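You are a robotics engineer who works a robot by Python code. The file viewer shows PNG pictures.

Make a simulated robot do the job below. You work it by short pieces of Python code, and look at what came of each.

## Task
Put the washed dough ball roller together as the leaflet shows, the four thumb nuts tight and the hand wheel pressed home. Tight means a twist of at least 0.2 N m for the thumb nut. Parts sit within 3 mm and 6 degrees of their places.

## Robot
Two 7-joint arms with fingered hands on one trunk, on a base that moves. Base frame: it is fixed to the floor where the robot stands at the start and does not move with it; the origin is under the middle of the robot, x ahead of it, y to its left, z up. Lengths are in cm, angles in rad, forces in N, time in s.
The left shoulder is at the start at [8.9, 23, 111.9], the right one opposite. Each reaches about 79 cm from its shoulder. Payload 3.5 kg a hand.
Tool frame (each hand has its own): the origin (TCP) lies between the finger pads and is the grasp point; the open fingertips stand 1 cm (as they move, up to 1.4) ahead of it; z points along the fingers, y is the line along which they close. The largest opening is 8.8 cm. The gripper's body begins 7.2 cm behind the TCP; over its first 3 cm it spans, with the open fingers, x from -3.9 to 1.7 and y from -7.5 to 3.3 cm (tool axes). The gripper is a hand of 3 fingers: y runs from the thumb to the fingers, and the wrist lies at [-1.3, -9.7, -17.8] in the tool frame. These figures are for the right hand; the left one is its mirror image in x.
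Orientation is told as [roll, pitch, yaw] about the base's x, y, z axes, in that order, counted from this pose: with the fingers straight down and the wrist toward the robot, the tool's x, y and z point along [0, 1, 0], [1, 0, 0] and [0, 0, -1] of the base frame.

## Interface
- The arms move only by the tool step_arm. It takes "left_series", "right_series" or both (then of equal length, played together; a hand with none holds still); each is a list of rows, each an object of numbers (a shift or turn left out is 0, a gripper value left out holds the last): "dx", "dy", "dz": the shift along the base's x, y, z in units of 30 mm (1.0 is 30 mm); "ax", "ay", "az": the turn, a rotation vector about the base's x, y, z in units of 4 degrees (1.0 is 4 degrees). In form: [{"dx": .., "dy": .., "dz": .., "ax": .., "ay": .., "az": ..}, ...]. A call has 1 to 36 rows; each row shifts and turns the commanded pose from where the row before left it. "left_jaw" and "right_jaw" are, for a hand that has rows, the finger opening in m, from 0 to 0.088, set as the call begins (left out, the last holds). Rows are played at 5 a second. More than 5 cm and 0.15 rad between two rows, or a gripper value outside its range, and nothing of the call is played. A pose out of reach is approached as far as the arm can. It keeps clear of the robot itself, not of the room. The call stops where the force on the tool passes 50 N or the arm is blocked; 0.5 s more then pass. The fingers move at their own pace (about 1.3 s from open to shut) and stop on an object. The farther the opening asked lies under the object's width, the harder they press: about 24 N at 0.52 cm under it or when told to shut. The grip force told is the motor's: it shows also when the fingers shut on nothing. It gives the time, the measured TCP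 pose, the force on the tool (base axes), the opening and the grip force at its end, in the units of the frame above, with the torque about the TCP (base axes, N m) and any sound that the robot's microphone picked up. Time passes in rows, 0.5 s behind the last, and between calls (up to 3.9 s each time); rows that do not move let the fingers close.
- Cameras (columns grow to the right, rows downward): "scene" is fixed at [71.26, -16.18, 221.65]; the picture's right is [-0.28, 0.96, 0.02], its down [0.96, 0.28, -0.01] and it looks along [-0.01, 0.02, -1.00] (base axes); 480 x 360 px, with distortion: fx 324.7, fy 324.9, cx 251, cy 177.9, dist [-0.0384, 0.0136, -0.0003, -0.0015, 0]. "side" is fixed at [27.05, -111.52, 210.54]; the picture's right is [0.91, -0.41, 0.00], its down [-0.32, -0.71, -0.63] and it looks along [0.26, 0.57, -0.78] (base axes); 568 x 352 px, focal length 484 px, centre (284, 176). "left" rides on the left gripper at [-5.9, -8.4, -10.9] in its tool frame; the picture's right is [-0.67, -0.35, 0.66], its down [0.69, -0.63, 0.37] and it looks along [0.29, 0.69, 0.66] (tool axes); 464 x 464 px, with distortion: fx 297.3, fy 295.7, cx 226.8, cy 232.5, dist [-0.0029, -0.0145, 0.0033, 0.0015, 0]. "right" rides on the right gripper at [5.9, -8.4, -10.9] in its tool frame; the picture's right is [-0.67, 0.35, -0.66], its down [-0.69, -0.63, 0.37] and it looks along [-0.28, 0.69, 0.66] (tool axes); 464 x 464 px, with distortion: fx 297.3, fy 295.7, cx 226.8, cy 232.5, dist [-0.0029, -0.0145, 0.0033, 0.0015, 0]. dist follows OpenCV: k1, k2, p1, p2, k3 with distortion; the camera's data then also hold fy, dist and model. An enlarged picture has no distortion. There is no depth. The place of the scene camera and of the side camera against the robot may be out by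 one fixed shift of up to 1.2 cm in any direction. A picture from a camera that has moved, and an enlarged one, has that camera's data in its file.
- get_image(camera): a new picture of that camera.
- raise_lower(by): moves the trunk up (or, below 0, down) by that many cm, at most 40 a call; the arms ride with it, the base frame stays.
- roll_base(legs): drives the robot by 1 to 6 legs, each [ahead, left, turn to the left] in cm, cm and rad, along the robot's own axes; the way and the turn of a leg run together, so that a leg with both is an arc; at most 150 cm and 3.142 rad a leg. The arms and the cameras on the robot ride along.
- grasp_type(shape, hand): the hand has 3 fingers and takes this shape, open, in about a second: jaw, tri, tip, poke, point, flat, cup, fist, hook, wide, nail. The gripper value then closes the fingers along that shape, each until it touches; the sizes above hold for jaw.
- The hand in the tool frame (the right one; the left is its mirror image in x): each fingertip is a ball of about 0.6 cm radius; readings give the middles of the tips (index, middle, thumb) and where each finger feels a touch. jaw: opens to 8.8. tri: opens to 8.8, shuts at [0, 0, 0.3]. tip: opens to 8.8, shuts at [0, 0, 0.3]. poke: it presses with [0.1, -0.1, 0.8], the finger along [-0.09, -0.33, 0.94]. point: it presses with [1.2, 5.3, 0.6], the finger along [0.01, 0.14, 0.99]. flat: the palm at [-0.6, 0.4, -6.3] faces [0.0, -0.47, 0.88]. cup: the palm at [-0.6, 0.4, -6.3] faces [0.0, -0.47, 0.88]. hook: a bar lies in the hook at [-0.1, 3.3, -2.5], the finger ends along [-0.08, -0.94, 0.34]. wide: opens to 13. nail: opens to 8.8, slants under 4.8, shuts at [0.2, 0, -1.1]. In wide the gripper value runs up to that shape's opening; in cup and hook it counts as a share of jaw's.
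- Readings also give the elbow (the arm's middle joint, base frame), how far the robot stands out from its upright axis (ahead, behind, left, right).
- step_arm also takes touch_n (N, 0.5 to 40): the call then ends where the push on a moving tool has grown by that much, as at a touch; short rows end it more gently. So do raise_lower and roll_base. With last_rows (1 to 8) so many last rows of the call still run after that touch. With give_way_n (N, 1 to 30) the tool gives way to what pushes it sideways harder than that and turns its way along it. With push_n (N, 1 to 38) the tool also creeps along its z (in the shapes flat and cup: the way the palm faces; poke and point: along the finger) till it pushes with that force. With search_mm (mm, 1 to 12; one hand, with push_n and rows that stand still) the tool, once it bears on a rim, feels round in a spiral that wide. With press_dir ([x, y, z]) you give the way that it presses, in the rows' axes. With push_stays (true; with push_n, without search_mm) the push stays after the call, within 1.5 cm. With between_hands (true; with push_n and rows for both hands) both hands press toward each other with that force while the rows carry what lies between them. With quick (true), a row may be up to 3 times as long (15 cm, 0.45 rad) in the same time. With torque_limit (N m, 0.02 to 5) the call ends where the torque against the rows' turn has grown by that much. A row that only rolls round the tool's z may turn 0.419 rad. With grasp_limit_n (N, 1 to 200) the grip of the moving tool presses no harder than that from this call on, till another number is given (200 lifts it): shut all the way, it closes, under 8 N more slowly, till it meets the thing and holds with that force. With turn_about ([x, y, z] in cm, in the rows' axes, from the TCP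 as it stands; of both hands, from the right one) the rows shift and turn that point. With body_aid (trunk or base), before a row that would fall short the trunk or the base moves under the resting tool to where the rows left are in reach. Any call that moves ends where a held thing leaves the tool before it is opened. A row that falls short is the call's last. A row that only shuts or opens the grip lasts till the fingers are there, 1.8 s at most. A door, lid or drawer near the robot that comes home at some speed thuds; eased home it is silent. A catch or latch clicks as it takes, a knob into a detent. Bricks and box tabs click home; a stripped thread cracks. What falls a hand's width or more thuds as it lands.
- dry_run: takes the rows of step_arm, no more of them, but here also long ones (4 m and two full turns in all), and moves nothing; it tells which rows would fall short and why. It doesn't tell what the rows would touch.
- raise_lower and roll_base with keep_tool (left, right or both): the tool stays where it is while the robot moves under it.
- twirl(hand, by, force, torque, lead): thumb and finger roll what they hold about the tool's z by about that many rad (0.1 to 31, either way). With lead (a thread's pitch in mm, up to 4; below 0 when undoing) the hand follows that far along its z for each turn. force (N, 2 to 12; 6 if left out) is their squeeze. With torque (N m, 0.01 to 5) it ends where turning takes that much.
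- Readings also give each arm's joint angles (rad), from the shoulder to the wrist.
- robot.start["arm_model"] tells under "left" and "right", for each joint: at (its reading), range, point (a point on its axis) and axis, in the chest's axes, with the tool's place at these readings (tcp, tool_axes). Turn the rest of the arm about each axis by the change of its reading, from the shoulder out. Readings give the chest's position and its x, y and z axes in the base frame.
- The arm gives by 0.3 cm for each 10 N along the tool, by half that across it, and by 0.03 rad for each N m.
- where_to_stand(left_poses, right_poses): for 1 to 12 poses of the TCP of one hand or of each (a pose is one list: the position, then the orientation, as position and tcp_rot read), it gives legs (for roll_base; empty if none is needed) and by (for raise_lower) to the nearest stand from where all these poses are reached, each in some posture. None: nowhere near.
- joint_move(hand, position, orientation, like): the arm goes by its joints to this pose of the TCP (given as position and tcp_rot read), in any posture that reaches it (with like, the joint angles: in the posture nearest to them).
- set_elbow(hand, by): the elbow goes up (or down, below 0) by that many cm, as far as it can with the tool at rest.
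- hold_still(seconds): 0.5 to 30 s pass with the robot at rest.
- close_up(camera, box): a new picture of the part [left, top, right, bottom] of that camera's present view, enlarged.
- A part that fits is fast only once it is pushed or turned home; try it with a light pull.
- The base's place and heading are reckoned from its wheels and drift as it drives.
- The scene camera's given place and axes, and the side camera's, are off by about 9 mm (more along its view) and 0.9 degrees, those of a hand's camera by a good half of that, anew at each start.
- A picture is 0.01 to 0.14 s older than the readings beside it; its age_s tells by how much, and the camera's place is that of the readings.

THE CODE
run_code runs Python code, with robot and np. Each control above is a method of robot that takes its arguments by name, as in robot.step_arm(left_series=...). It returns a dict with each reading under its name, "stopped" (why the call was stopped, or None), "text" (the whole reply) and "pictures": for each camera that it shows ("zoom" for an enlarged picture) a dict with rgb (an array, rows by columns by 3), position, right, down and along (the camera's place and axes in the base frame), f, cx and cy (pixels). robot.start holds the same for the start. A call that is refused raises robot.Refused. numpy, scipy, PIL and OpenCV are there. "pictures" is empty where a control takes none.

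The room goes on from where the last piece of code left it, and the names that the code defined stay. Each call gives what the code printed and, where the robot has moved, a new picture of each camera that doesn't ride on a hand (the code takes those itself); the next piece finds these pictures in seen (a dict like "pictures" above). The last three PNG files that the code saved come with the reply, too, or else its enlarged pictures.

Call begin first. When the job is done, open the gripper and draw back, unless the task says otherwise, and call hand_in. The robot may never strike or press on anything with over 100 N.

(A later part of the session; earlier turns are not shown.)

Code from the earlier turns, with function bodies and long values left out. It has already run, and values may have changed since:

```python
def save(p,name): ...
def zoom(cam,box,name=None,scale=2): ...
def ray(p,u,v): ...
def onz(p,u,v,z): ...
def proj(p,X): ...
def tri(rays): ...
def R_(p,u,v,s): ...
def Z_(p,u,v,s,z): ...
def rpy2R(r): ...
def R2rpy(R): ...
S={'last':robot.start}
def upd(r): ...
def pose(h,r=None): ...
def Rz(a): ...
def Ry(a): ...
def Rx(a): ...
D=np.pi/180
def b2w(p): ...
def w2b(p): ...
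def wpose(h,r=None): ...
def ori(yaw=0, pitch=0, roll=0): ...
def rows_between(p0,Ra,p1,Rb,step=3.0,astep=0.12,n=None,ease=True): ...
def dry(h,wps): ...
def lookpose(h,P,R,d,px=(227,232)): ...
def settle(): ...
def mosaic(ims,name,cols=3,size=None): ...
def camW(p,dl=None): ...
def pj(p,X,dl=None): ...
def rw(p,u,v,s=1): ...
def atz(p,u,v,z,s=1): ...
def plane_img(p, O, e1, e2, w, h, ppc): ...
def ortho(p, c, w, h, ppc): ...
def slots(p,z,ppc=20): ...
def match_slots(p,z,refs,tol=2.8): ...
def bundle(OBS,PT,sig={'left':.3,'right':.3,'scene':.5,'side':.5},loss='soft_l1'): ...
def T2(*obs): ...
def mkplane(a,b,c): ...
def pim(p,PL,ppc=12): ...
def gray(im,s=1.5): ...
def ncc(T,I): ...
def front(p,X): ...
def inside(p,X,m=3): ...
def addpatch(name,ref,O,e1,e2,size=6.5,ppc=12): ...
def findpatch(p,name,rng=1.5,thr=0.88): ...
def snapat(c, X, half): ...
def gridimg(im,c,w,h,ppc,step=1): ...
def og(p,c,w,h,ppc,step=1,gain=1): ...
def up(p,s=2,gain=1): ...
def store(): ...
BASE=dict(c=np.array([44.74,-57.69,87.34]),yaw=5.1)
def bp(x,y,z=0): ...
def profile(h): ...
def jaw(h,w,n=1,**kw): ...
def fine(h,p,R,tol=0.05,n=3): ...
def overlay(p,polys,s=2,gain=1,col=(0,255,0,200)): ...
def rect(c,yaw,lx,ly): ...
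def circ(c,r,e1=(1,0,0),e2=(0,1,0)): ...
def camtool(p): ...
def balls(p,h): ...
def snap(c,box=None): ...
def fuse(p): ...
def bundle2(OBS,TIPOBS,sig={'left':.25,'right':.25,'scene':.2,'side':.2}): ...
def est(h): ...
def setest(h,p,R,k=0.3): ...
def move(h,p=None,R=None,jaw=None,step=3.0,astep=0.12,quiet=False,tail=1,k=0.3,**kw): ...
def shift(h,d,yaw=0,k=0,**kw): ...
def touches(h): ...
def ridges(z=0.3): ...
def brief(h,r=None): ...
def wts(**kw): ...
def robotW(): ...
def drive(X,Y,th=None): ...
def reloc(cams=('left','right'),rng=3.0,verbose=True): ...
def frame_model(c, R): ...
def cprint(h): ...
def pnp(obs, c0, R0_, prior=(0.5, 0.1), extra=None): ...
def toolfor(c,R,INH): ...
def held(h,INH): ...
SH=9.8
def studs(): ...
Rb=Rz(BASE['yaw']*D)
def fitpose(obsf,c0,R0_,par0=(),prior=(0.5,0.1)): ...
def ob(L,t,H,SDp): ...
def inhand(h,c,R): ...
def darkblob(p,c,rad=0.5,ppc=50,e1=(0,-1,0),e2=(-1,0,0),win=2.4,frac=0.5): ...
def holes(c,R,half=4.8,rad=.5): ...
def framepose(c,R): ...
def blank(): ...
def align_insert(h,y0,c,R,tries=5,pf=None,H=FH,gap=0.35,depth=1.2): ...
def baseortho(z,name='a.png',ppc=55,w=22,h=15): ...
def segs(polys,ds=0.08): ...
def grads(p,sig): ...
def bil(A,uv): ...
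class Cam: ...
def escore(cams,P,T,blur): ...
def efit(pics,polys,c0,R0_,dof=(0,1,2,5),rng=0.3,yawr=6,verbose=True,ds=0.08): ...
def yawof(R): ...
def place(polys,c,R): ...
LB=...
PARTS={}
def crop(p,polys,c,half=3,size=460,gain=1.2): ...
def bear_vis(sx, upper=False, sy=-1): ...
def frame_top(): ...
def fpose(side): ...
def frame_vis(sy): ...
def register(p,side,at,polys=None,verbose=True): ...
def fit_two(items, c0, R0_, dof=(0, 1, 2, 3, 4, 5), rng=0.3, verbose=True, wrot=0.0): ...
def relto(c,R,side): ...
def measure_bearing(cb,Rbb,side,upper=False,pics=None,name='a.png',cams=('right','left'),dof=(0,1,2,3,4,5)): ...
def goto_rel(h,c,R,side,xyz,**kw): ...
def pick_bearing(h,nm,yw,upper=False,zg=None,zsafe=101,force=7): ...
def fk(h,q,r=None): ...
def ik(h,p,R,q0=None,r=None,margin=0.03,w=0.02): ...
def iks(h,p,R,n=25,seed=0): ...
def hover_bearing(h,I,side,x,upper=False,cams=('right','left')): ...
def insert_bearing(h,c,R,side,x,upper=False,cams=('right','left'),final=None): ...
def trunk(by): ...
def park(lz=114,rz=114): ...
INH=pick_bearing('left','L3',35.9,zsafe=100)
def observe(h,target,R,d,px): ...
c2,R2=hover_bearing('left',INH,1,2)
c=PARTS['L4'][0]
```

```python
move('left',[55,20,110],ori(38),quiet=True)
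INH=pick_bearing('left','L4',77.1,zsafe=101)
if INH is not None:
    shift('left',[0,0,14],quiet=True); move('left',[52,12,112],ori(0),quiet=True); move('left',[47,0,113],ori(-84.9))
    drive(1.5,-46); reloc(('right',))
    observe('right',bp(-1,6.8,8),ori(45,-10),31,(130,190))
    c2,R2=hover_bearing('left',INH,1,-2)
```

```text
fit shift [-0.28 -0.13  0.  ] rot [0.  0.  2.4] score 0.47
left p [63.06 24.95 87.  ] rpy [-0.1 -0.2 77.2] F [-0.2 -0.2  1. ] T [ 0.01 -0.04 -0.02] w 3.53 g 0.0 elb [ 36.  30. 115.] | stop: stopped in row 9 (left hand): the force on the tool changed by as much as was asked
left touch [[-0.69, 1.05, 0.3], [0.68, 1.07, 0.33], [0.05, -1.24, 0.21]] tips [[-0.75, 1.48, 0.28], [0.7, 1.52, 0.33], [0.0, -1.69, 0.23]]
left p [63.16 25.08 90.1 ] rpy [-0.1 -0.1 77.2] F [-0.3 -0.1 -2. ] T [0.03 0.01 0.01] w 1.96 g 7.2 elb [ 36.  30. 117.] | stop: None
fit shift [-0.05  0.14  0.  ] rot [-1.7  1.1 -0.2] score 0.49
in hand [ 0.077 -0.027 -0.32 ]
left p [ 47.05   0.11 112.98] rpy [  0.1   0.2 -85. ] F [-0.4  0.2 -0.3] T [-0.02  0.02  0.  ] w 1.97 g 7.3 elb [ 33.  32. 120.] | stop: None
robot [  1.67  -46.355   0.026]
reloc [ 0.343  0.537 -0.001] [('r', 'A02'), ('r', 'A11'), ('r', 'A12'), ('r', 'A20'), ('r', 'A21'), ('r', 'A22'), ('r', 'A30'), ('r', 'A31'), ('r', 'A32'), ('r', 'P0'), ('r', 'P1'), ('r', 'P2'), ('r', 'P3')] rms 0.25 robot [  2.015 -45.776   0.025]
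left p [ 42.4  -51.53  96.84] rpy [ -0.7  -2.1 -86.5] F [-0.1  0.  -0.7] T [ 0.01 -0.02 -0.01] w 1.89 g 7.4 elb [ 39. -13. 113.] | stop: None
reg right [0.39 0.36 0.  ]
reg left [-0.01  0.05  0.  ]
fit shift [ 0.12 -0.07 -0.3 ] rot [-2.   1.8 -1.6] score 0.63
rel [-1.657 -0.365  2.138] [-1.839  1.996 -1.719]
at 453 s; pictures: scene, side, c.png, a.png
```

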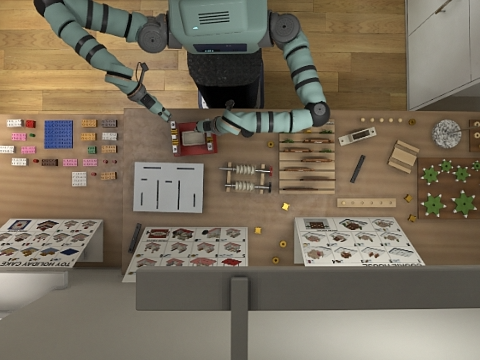

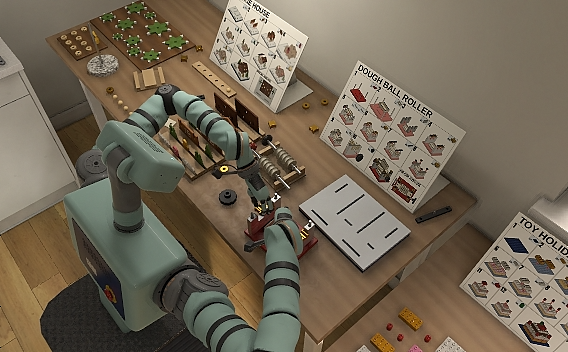

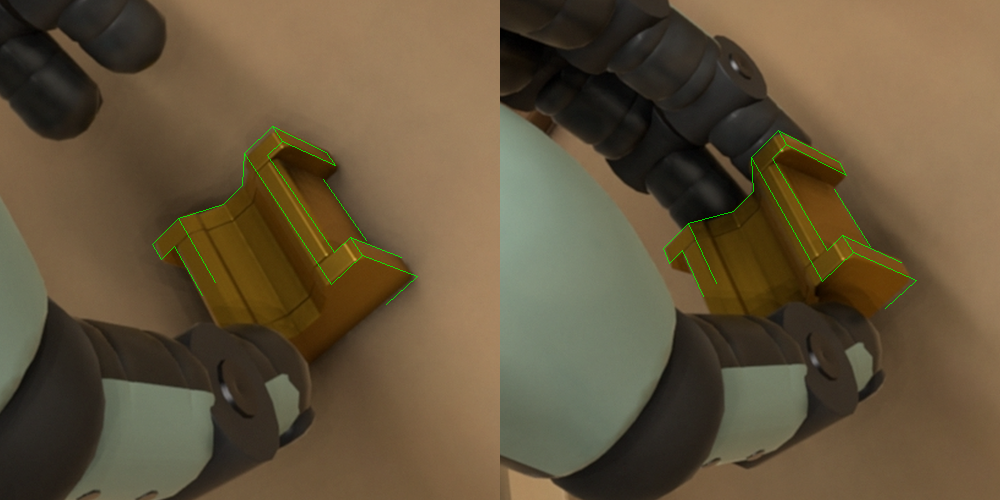

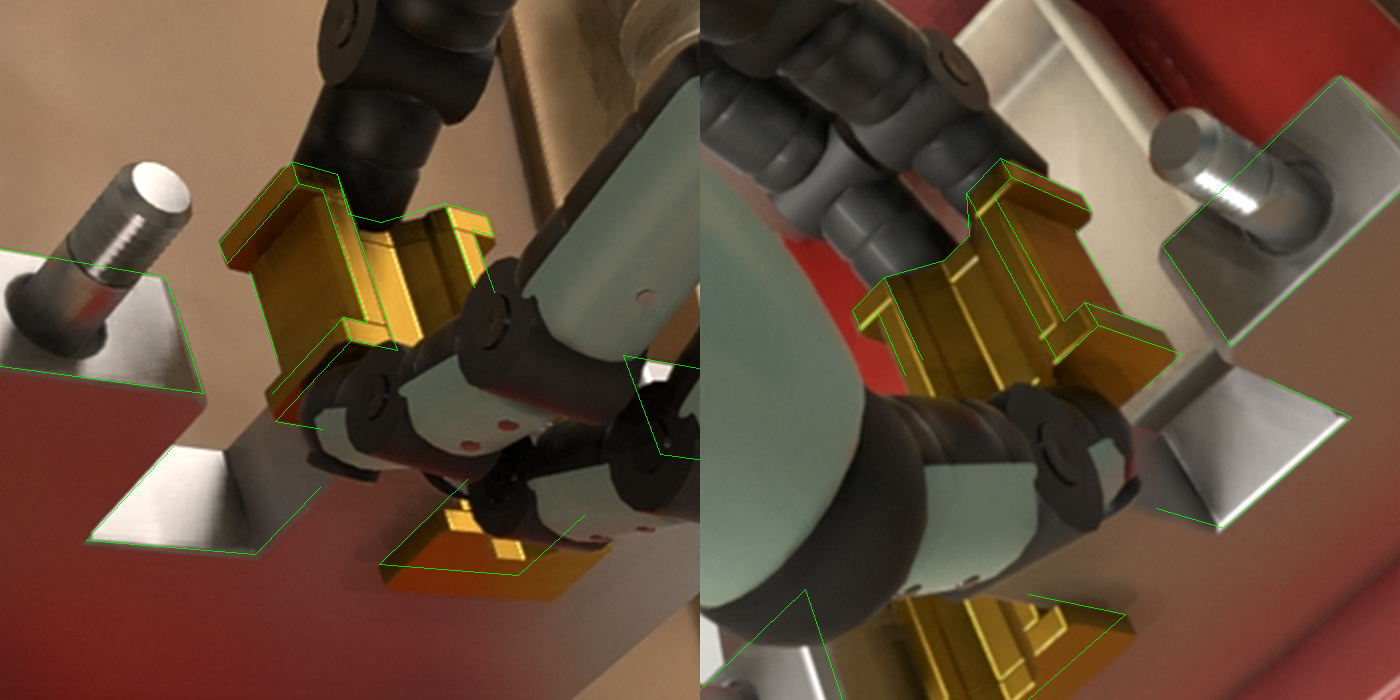

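```python
c2,R2=goto_rel('left',c2,R2,1,(-2,0,2.0)); c2,R2=measure_bearing(c2,R2,1)
top=insert_bearing('left',c2,R2,1,-2)
```

```text
reg right [0.37 0.36 0.  ]
reg left [0.01 0.09 0.  ]
fit shift [-0.04  0.06 -0.01] rot [-1.   0.   0.5] score 0.65
rel [-2.032  0.061  1.988] [-0.961  0.111  0.453]
reg right [0.38 0.36 0.  ]
reg left [ 0.03 -0.02  0.  ]
fit shift [-0.03 -0.02  0.03] rot [ 0.2 -1.7  0.2] score 0.65
rel [-2.029 -0.017  1.926] [-0.018 -1.699  0.199]
left p [ 42.13 -51.17  93.1 ] rpy [  1.5   0.5 -85.4] F [ 0.7  0.1 -0.2] T [0.03 0.02 0.01] w 1.9 g 7.1 elb [ 40. -13. 112.] | stop: stopped in row 25 (left hand): the force on the tool changed by as much as was asked
top rel -1.58
left touch [[-0.74, 1.13, 0.43], [0.7, 1.1, 0.28], [0.02, -1.3, 0.32]] tips [[-0.75, 1.48, 0.28], [0.62, 1.47, 0.34], [-0.05, -1.77, 0.39]]
at 460 s; pictures: scene, side, a.png, b.png
```

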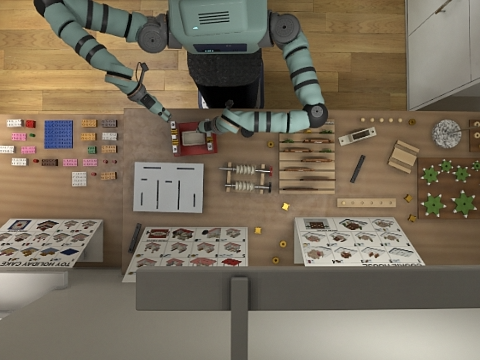

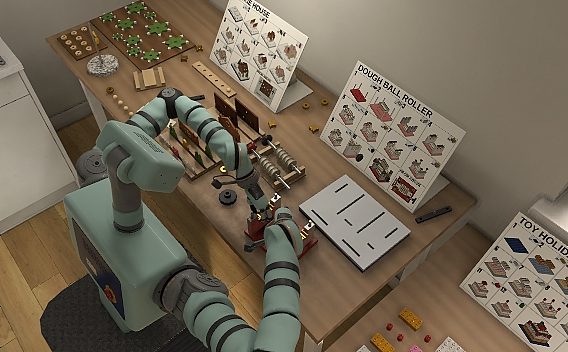

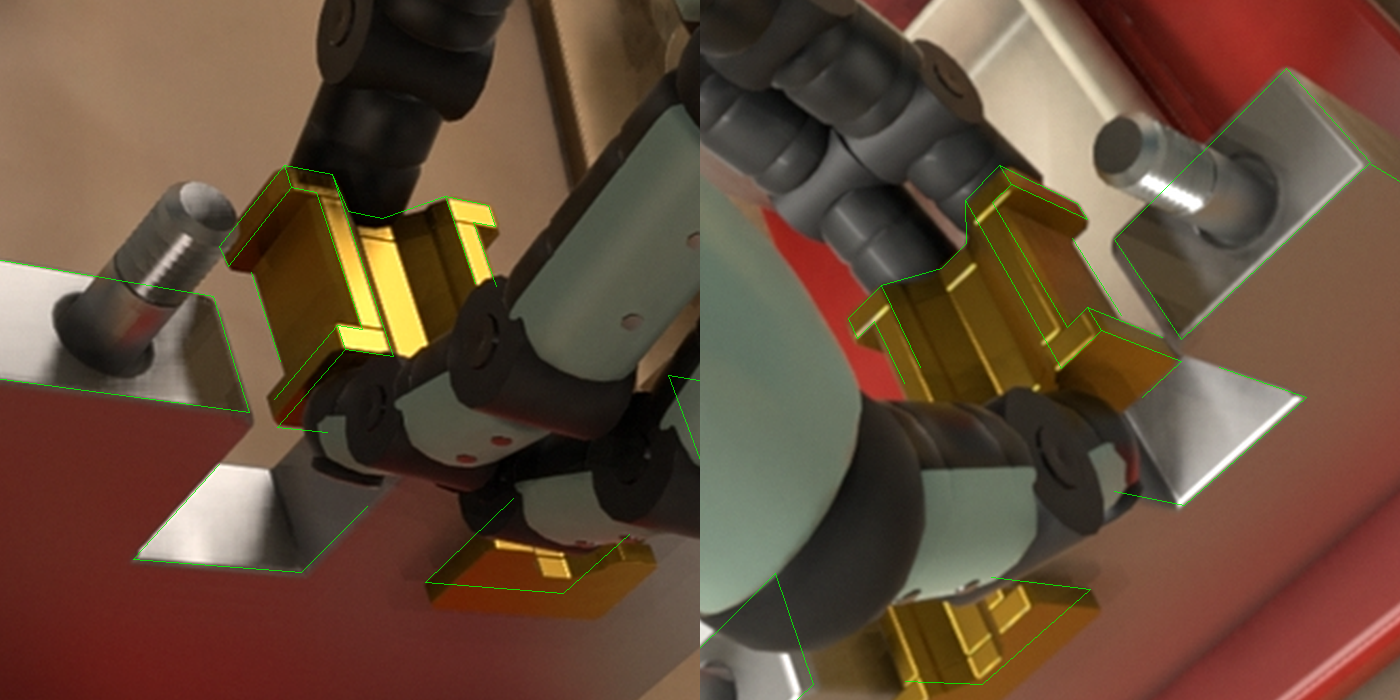

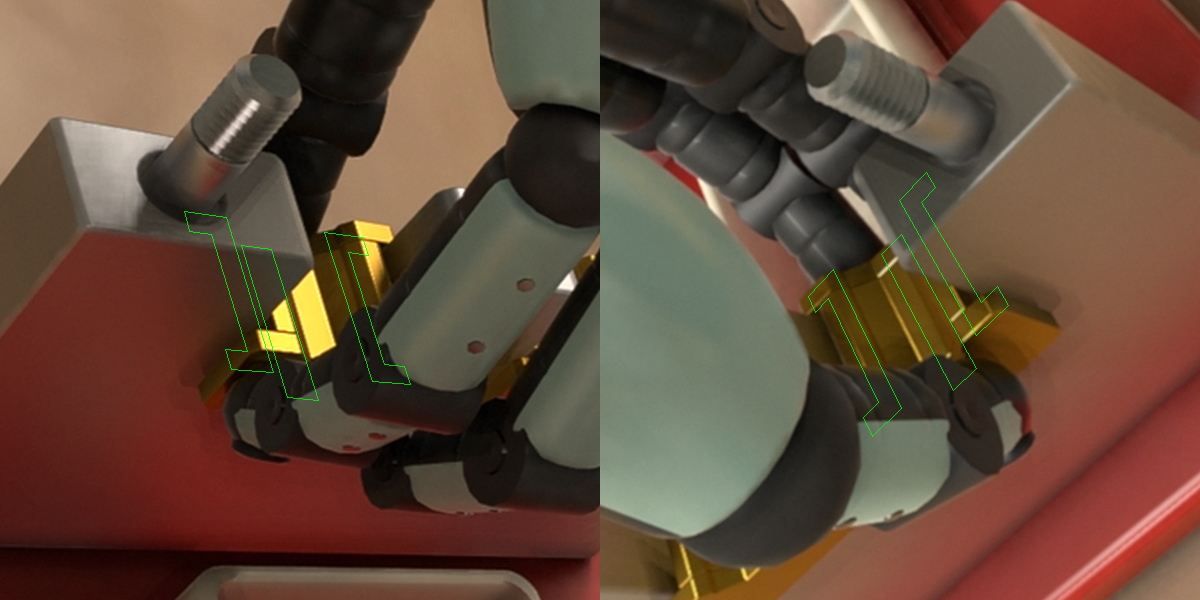

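```python
jaw('left',3.4); shift('left',[0,0,12],step=1,touch_n=4)
move('right',[34,-92,112],ori(30),quiet=True); move('left',[40,-15,114],ori(0),quiet=True); settle(); reloc()
for side in(-1,1):
    cf,Rf=fpose(side); a=snapat('scene',cf,6); b=snapat('side',cf,6)
    c,R=efit([a,b],frame_top(),cf,Rf,rng=.1,yawr=1,verbose=False); print('frame',side,Rb.T@(c-BASE['c']),yawof(R)-BASE['yaw'])
    for x in(-2,2):
        c,R=efit([a,b],LB,cf+Rf@[x,0,-1.55],Rf,rng=.1,yawr=2,verbose=False); print('  bearing',Rb.T@(c-BASE['c']),yawof(R)-BASE['yaw'])
baseortho(5.85,'a.png')
r1=snapat('scene',[61,-37,89],9); r2=snapat('side',[61,-37,89],10)
Rr=Rz(-3.3*D)
im,_=plane_img(r1,[61,-36.5,89.1],Rr@[0,-1,0],Rr@[-1,0,0],26,13,50); gridimg(im,[0,0,0],26,13,50).save('b.png')
im,_=plane_img(r2,[61,-36.5,89.1],Rr@[0,-1,0],Rr@[-1,0,0],26,13,50); gridimg(im,[0,0,0],26,13,50).save('c.png')
```

```text
left p [ 42.21 -51.35 105.11] rpy [  1.5   0.5 -85.4] F [ 0.4 -0.1  0.2] T [-0.02 -0.    0.02] w 3.16 g 0.0 elb [ 39. -13. 119.] | stop: None
reloc [-0.138 -0.182  0.002] [('l', 'A02'), ('l', 'B30'), ('l', 'B31'), ('l', 'B32'), ('r', 'A01'), ('r', 'A02'), ('r', 'A10'), ('r', 'A11'), ('r', 'A12'), ('r', 'A20'), ('r', 'A21'), ('r', 'A22'), ('r', 'A30'), ('r', 'A31'), ('r', 'A32'), ('r', 'P1'), ('r', 'P2'), ('r', 'P3'), ('r', 'P4')] rms 0.21 robot [  1.9   -46.125   0.028]
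frame -1 [-0.025 -6.742  7.546] -0.0947040671786139
  bearing [-2.086 -6.78   6.05 ] 0.17665272374091678
  bearing [ 1.958 -6.721  6.1  ] -2.1804828448356117
frame 1 [0.017 6.813 7.539] 0.7003481292122657
  bearing [-2.054  6.79   6.061] 0.30935135960090054
  bearing [1.978 6.827 6.066] 0.4829491776323689
at 474 s; pictures: scene, side, a.png, b.png, c.png
```

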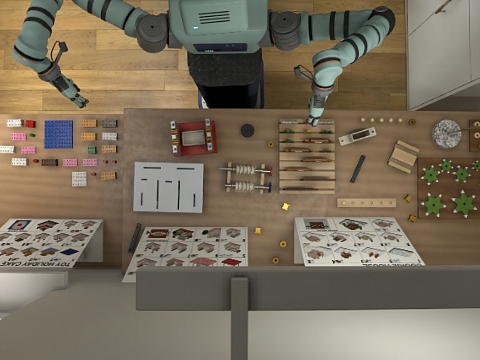

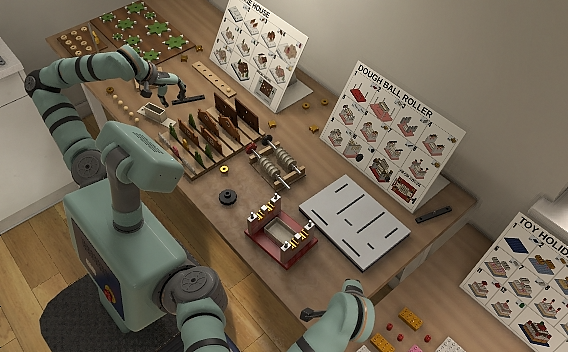

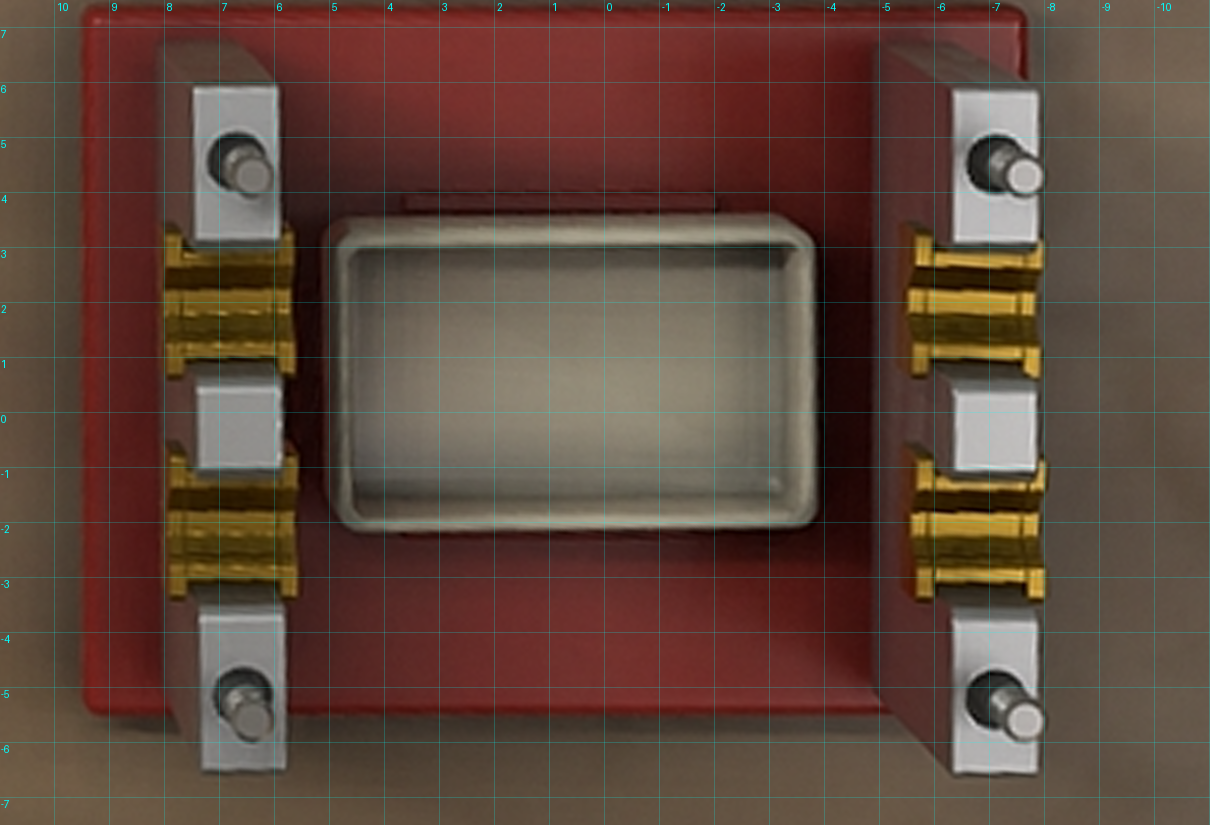

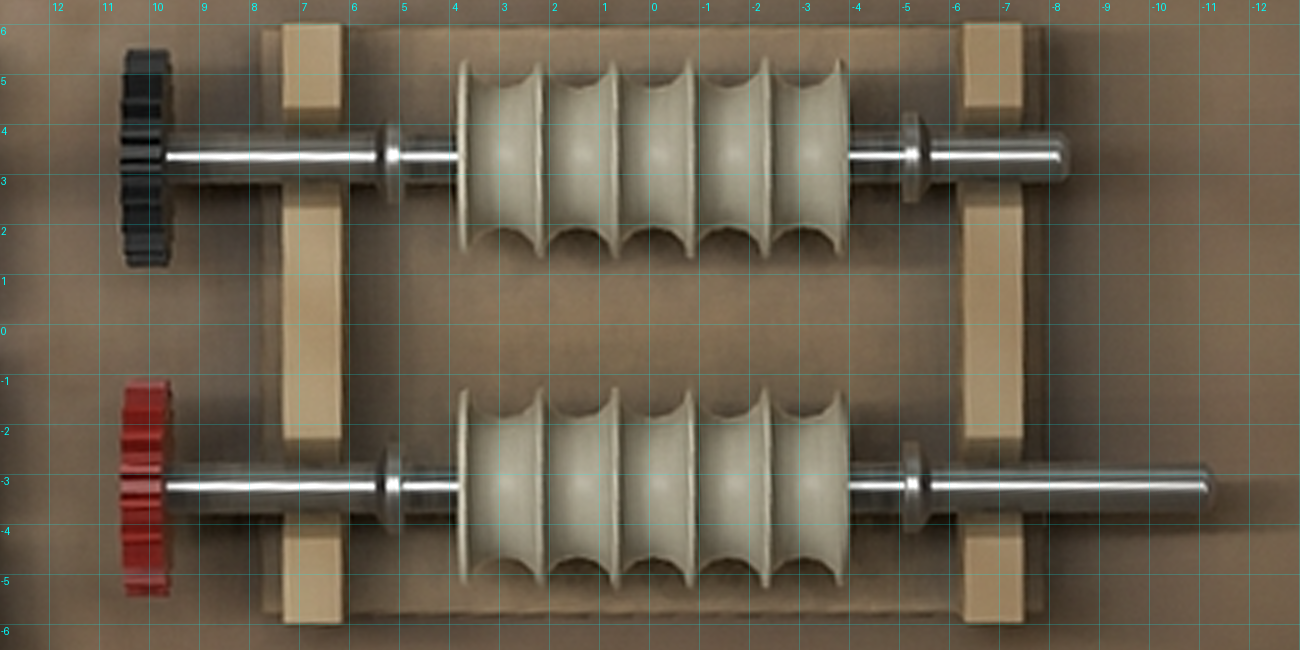

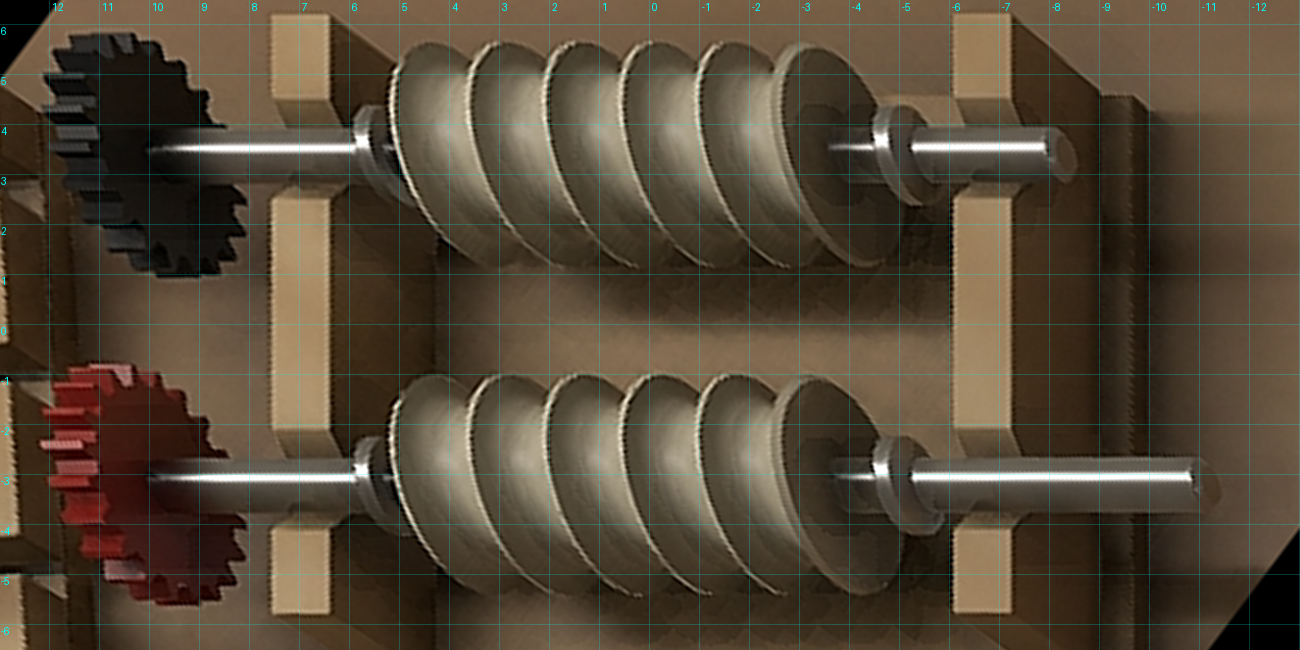

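```python
FH=7.5; FY={-1:(-0.03,-6.75,0.0),1:(0.02,6.80,0.6)}
def cy(y,r,a0=0,a1=360,n=25):
    t=np.linspace(a0,a1,n)*D; return np.stack([r*np.cos(t),np.full(n,y),r*np.sin(t)],1)
def roller_model(red):
    e=-11.25 if red else -8.3
    return [cy(y,1.96,-20,200) for y in(-3.85,-2.27,-.76,.76,2.27,3.85)]+[cy(s*5.15,.9,-20,200) for s in(-1,1)]+[cy(e,.45),cy(9.65,2.2),cy(10.5,2.2)]+[[(0,e,0),(0,10.5,0)]]
ROL={'blk':(np.array([61,-36.5,89.12])+Rr@[3.35,-.05,0],Rr),'red':(np.array([61,-36.5,89.12])+Rr@[-3.28,-.05,0],Rr)}
upd(robot.grasp_type(shape='tip',hand='left')); jaw('left',8.8); cprint('left')
c,R=ROL['blk']
print(dry('left',[([52,-30,110],ori(-50)),(c+[0,0,12],ori(-93.3)),(c+[0,0,1.7],ori(-93.3))]).split('\n')[0])
move('left',[52,-30,110],ori(-50),quiet=True); move('left',c+[0,0,12],ori(-93.3),quiet=True); move('left',c+[0,0,4.2],ori(-93.3)); settle()
observe('right',c+[0,0,2],ori(30,-10),33,(130,190))
pl=snapat('left',c,8); pr=snapat('right',c,9)
overlay(pl,place(roller_model(0),c,R)+balls(pl,'left'),1.7,1.2).save('a.png'); overlay(pr,place(roller_model(0),c,R),1.7,1.2).save('b.png')
```

```text
left touch None tips [[0.0, 4.86, 0.21], [0.78, -0.29, -3.87], [0.01, -4.97, 0.16]]
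every row is in reach
left p [ 64.39 -36.71  93.4 ] rpy [ -0.2   0.3 -93.2] F [0.6 0.  0.9] T [-0.01 -0.04 -0.02] w 7.75 g 0.2 elb [ 40. -15. 109.] | stop: None
at 487 s; pictures: scene, side, a.png, b.png
```

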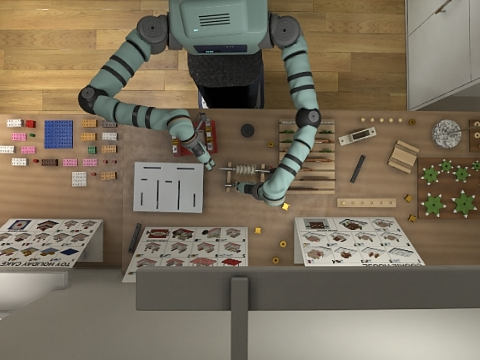

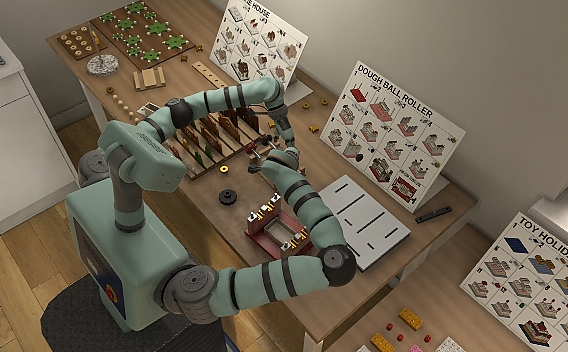

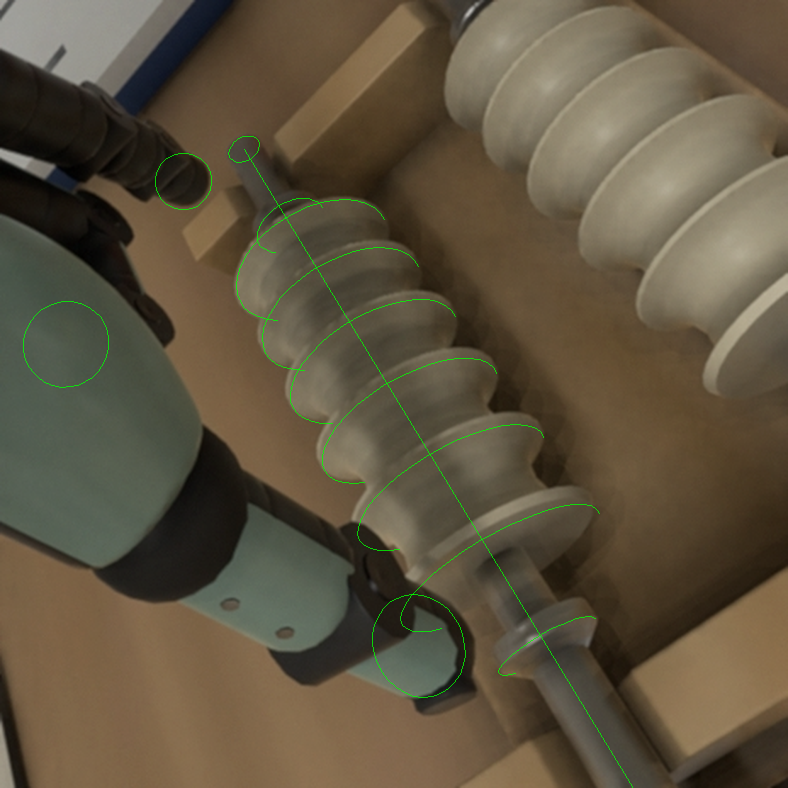

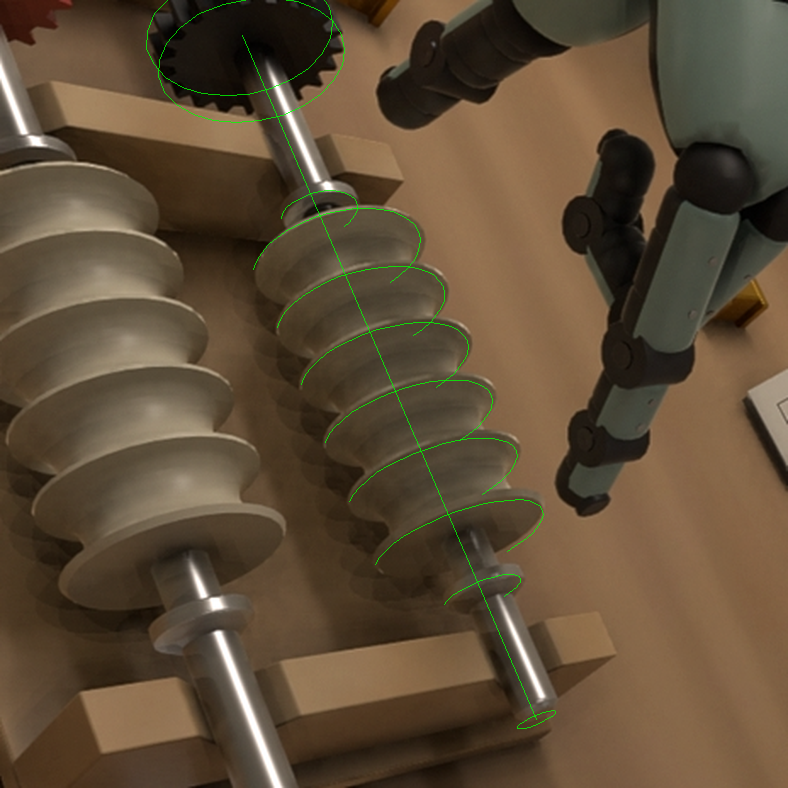

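```python
cprint('left')
tips=np.array(S['last']['left_fingertips']); print(tips[0,1]-tips[2,1]-1.2)
if tips[0,1]-tips[2,1]-1.2>8.4:
    move('left',c+[0,-0.05,1.75],ori(-93.3),step=0.2,touch_n=2,tail=0); cprint('left')
pl=snapat('left',c,8); pr=snapat('right',c,9)
mosaic([overlay(pl,place(roller_model(0),c,R),1.6,1.2),overlay(pr,place(roller_model(0),c,R),1.6,1.2)],'a.png')
```

```text
left touch None tips [[0.0, 4.86, 0.21], [0.78, -0.29, -3.87], [0.01, -4.97, 0.16]]
8.63
left p [ 64.5  -36.67  91.02] rpy [ -0.2  -0.1 -93.1] F [ 0.2 -0.3  1.2] T [ 0.03 -0.02 -0.01] w 7.75 g 0.0 elb [ 40. -15. 107.] | stop: None
left touch [None, None, [-0.13, -5.08, 0.69]] tips [[0.0, 4.86, 0.21], [0.78, -0.29, -3.87], [0.01, -4.97, 0.16]]
at 492 s; pictures: scene, side, a.png
```

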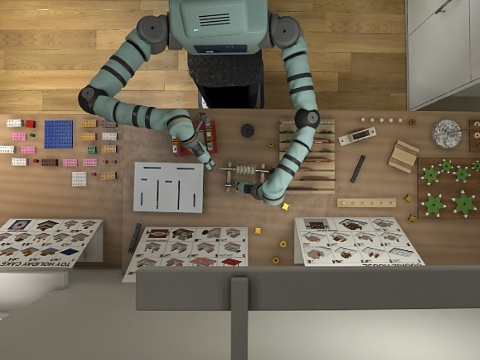

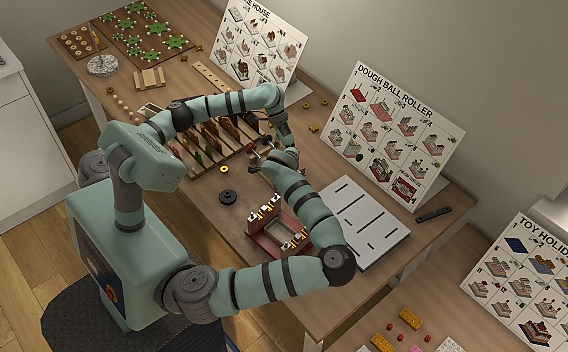

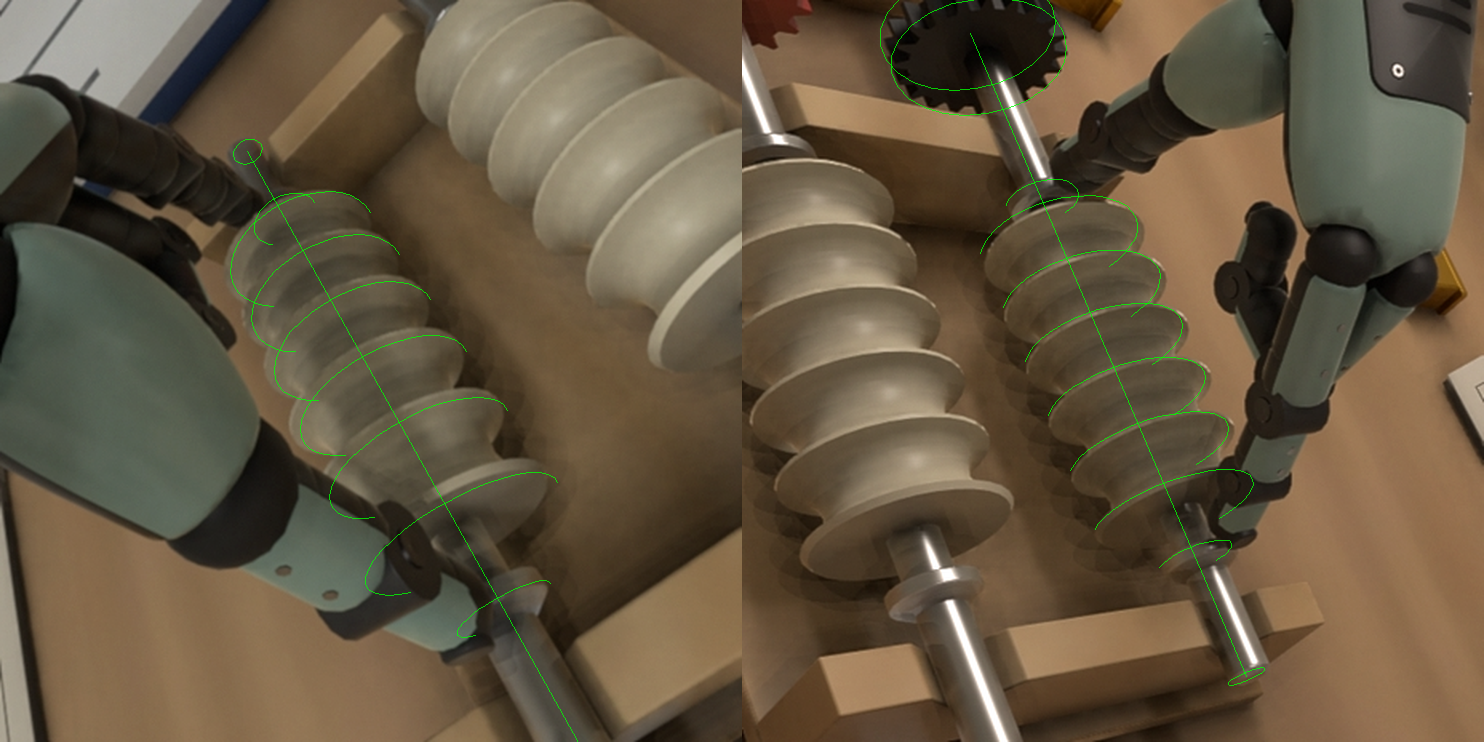

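```python
jaw('left',0,grasp_limit_n=12); settle(); brief('left'); cprint('left')
INH=inhand('left',c+[0,0,0.08],R)
shift('left',[0,0,0.6],step=0.15,tail=3); cprint('left')
shift('left',[0,0,2.4],step=0.4,tail=3); cprint('left')
c2,R2=held('left',INH)
pl=snapat('left',c2,8); pr=snapat('right',c2,10)
mosaic([overlay(pl,place(roller_model(0),c2,R2),1.6,1.2),overlay(pr,place(roller_model(0),c2,R2),1.6,1.2)],'a.png')
```

```text
left p [ 64.5  -36.68  91.05] rpy [ -0.2   0.  -93.1] F [ 0.2 -0.3  1.1] T [0.07 0.03 0.02] w 7.55 g 12.1 elb [ 40. -15. 107.] | stop: None
left touch [[-0.11, 3.7, 0.07], None, [-0.08, -4.02, -0.32]] tips [[-0.04, 3.95, 0.45], [0.75, -0.31, -4.36], [0.07, -4.48, 0.24]]
left p [ 64.41 -36.77  91.36] rpy [ -0.2  -0.2 -93.1] F [ 0.2  0.1 -2.6] T [-0.02  0.03  0.01] w 7.54 g 11.8 elb [ 40. -15. 107.] | stop: None
left touch [[-0.09, 3.77, 0.2], None, [-0.14, -3.97, -0.21]] tips [[-0.09, 4.02, 0.43], [0.79, -0.18, -4.99], [0.07, -4.48, 0.24]]
left p [ 64.45 -36.75  93.87] rpy [ -0.2  -0.2 -93.1] F [ 0.1 -0.3 -2.4] T [-0.02  0.01  0.01] w 7.54 g 12.2 elb [ 40. -15. 109.] | stop: None
left touch [[-0.11, 3.67, 0.22], None, [-0.16, -4.12, -0.22]] tips [[-0.09, 4.02, 0.43], [0.79, -0.18, -4.99], [0.07, -4.48, 0.24]]
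at 498 s; pictures: scene, side, a.png
```

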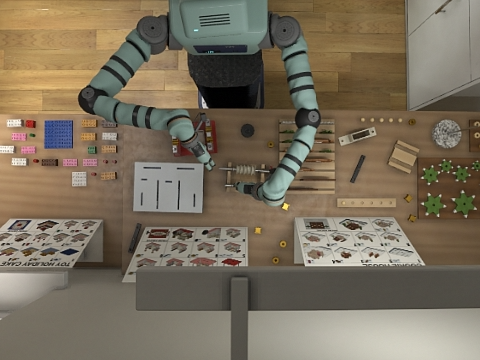

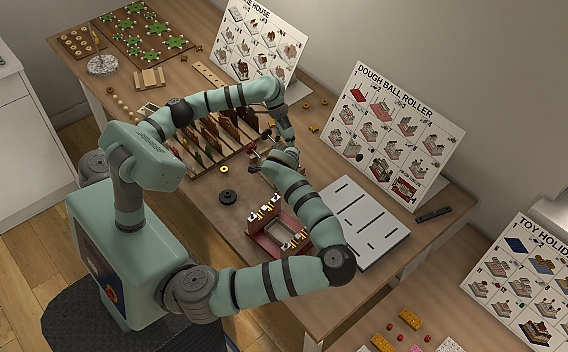

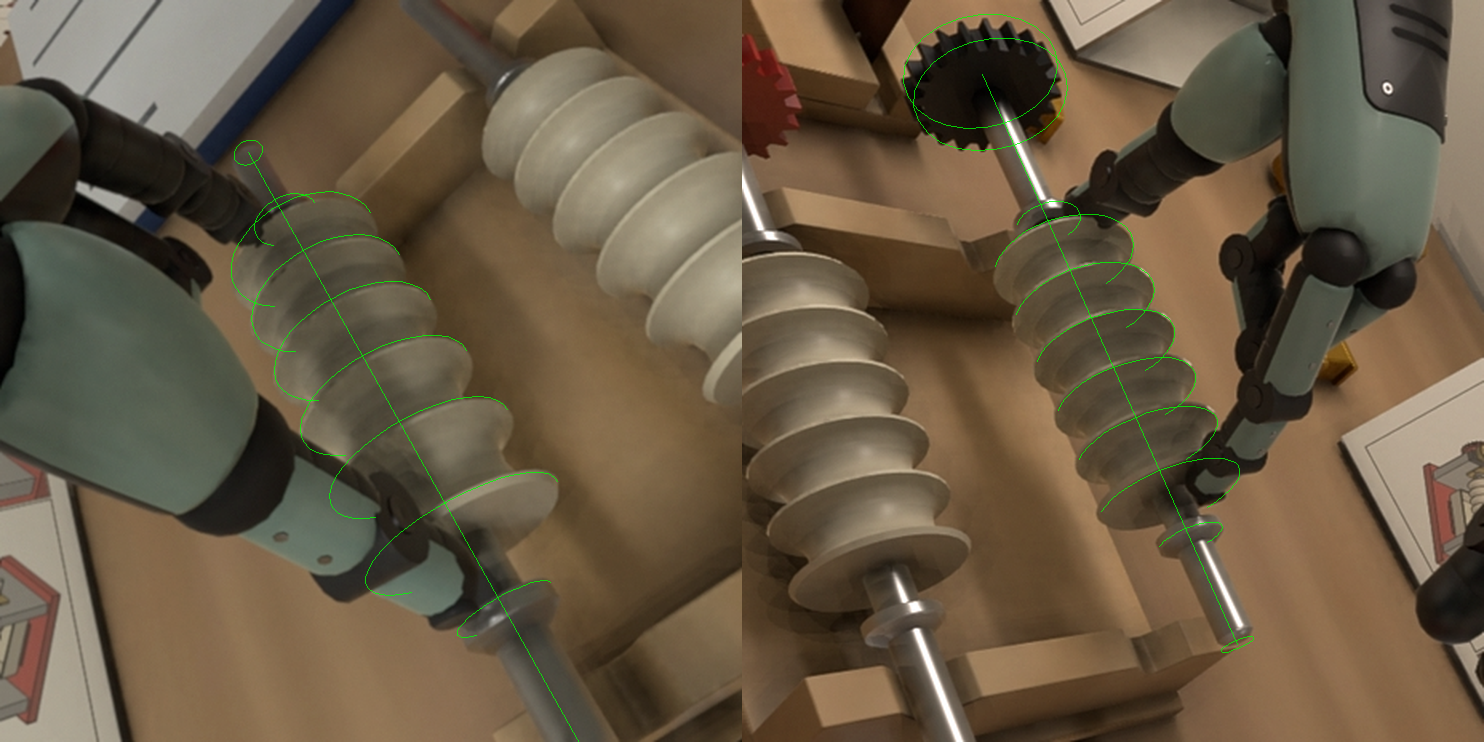

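```python
def roller_vis(p,c,R,red):
    v=R.T@(camW(p)[0]-c); a=np.degrees(np.arctan2(v[2],v[0])); n=np.array([-v[2],0,v[0]]); n/=np.linalg.norm(n); e=-11.1 if red else -8.15
    E=[cy(y-np.sign(v[1])*.05,1.96,a-90,a+90,19) for y in(-3.8,-2.27,-.76,.76,2.27,3.8)]
    for s in(-1,1): E+=[[s*.5*n+[0,y,0] for y in ys] for ys in[(5.7,9.4),(-5.7,e)]]
    return E
def register2(p,at):
    o,_=camW(p); W_=[]
    for side in(-1,1):
        c,R=fpose(side); W_+=place(frame_top(),c,R)
    W_+=[circ(bp(x,y,SH),0.29) for x in(-4.79,4.79) for y in(-6.81,6.81)]
    W_=[L for L in W_ if inside(p,np.array(L))]
    c1,_=efit([p],[np.array(L)-at for L in W_],at,np.eye(3),dof=(0,1),rng=0.4,verbose=False); d=c1-at; print('reg',p['cam'],np.round(d,2),len(W_)); p['t']=p['t']-d
def measure_roller(c,R,red,cams=('left','right','scene'),name='a.png'):
    pics=[snapat(h,c-[0,0,1],11 if h!='scene' else 9) for h in cams]
    for p in pics:
        if p['cam'] in('left','right'): register2(p,bp(0,0,FH))
    items=[(p,roller_vis(p,c,R,red)) for p in pics]
    c,R=fit_two(items,c,R,dof=(0,1,2,3,5),rng=.3)
    print('roller in base',Rb.T@(c-BASE['c']),'ends',Rb.T@(c+R@[0,-6.8,0]-BASE['c']),Rb.T@(c+R@[0,6.8,0]-BASE['c']))
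    M=place(roller_model(red),c,R)+place(frame_top(),*fpose(1))+place(frame_top(),*fpose(-1))
    mosaic([overlay(p,M,1.6,1.2) for p in pics],name,cols=2)
    e=R[:,1]; x=np.cross(e,[0,0,1]); x/=np.linalg.norm(x)
    return c,np.array([x,e,np.cross(x,e)]).T
move('right',[42,-70,110],ori(40,-10),quiet=True)
observe('right',bp(1,-2,8),ori(50,-10),31,(130,190))
shift('left',[0,0,12],step=1.5,quiet=True)
P,R=toolfor(bp(2,0,17),Rb,INH); move('left',P,R,step=1.5,quiet=True)
P,R=toolfor(bp(2,0,9.2),Rb,INH); move('left',P,R,step=1,touch_n=4); settle(); cprint('left')
c2,R2=measure_roller(*held('left',INH),0)
```

```text
left p [ 46.79 -57.6   98.24] rpy [ -0.2  -0.2 -85. ] F [ 0.2 -0.6 -3.1] T [-0.05  0.02  0.  ] w 7.57 g 12.2 elb [ 41. -20. 111.] | stop: None
left touch [[-0.09, 3.65, 0.26], None, [0.03, -4.13, 0.12]] tips [[0.04, 3.94, 0.41], [0.79, -0.18, -4.99], [0.04, -4.55, 0.34]]
reg left [ 0.01 -0.14  0.  ] 6
reg right [-0.02 -0.07  0.  ] 10
fit shift [-0.05  0.14 -0.36] rot [-1.7  0.   0. ] score 0.42
roller in base [1.949 0.146 8.848] ends [ 1.945 -6.651  9.058] [1.954 6.943 8.637]
at 513 s; pictures: scene, side, a.png
```

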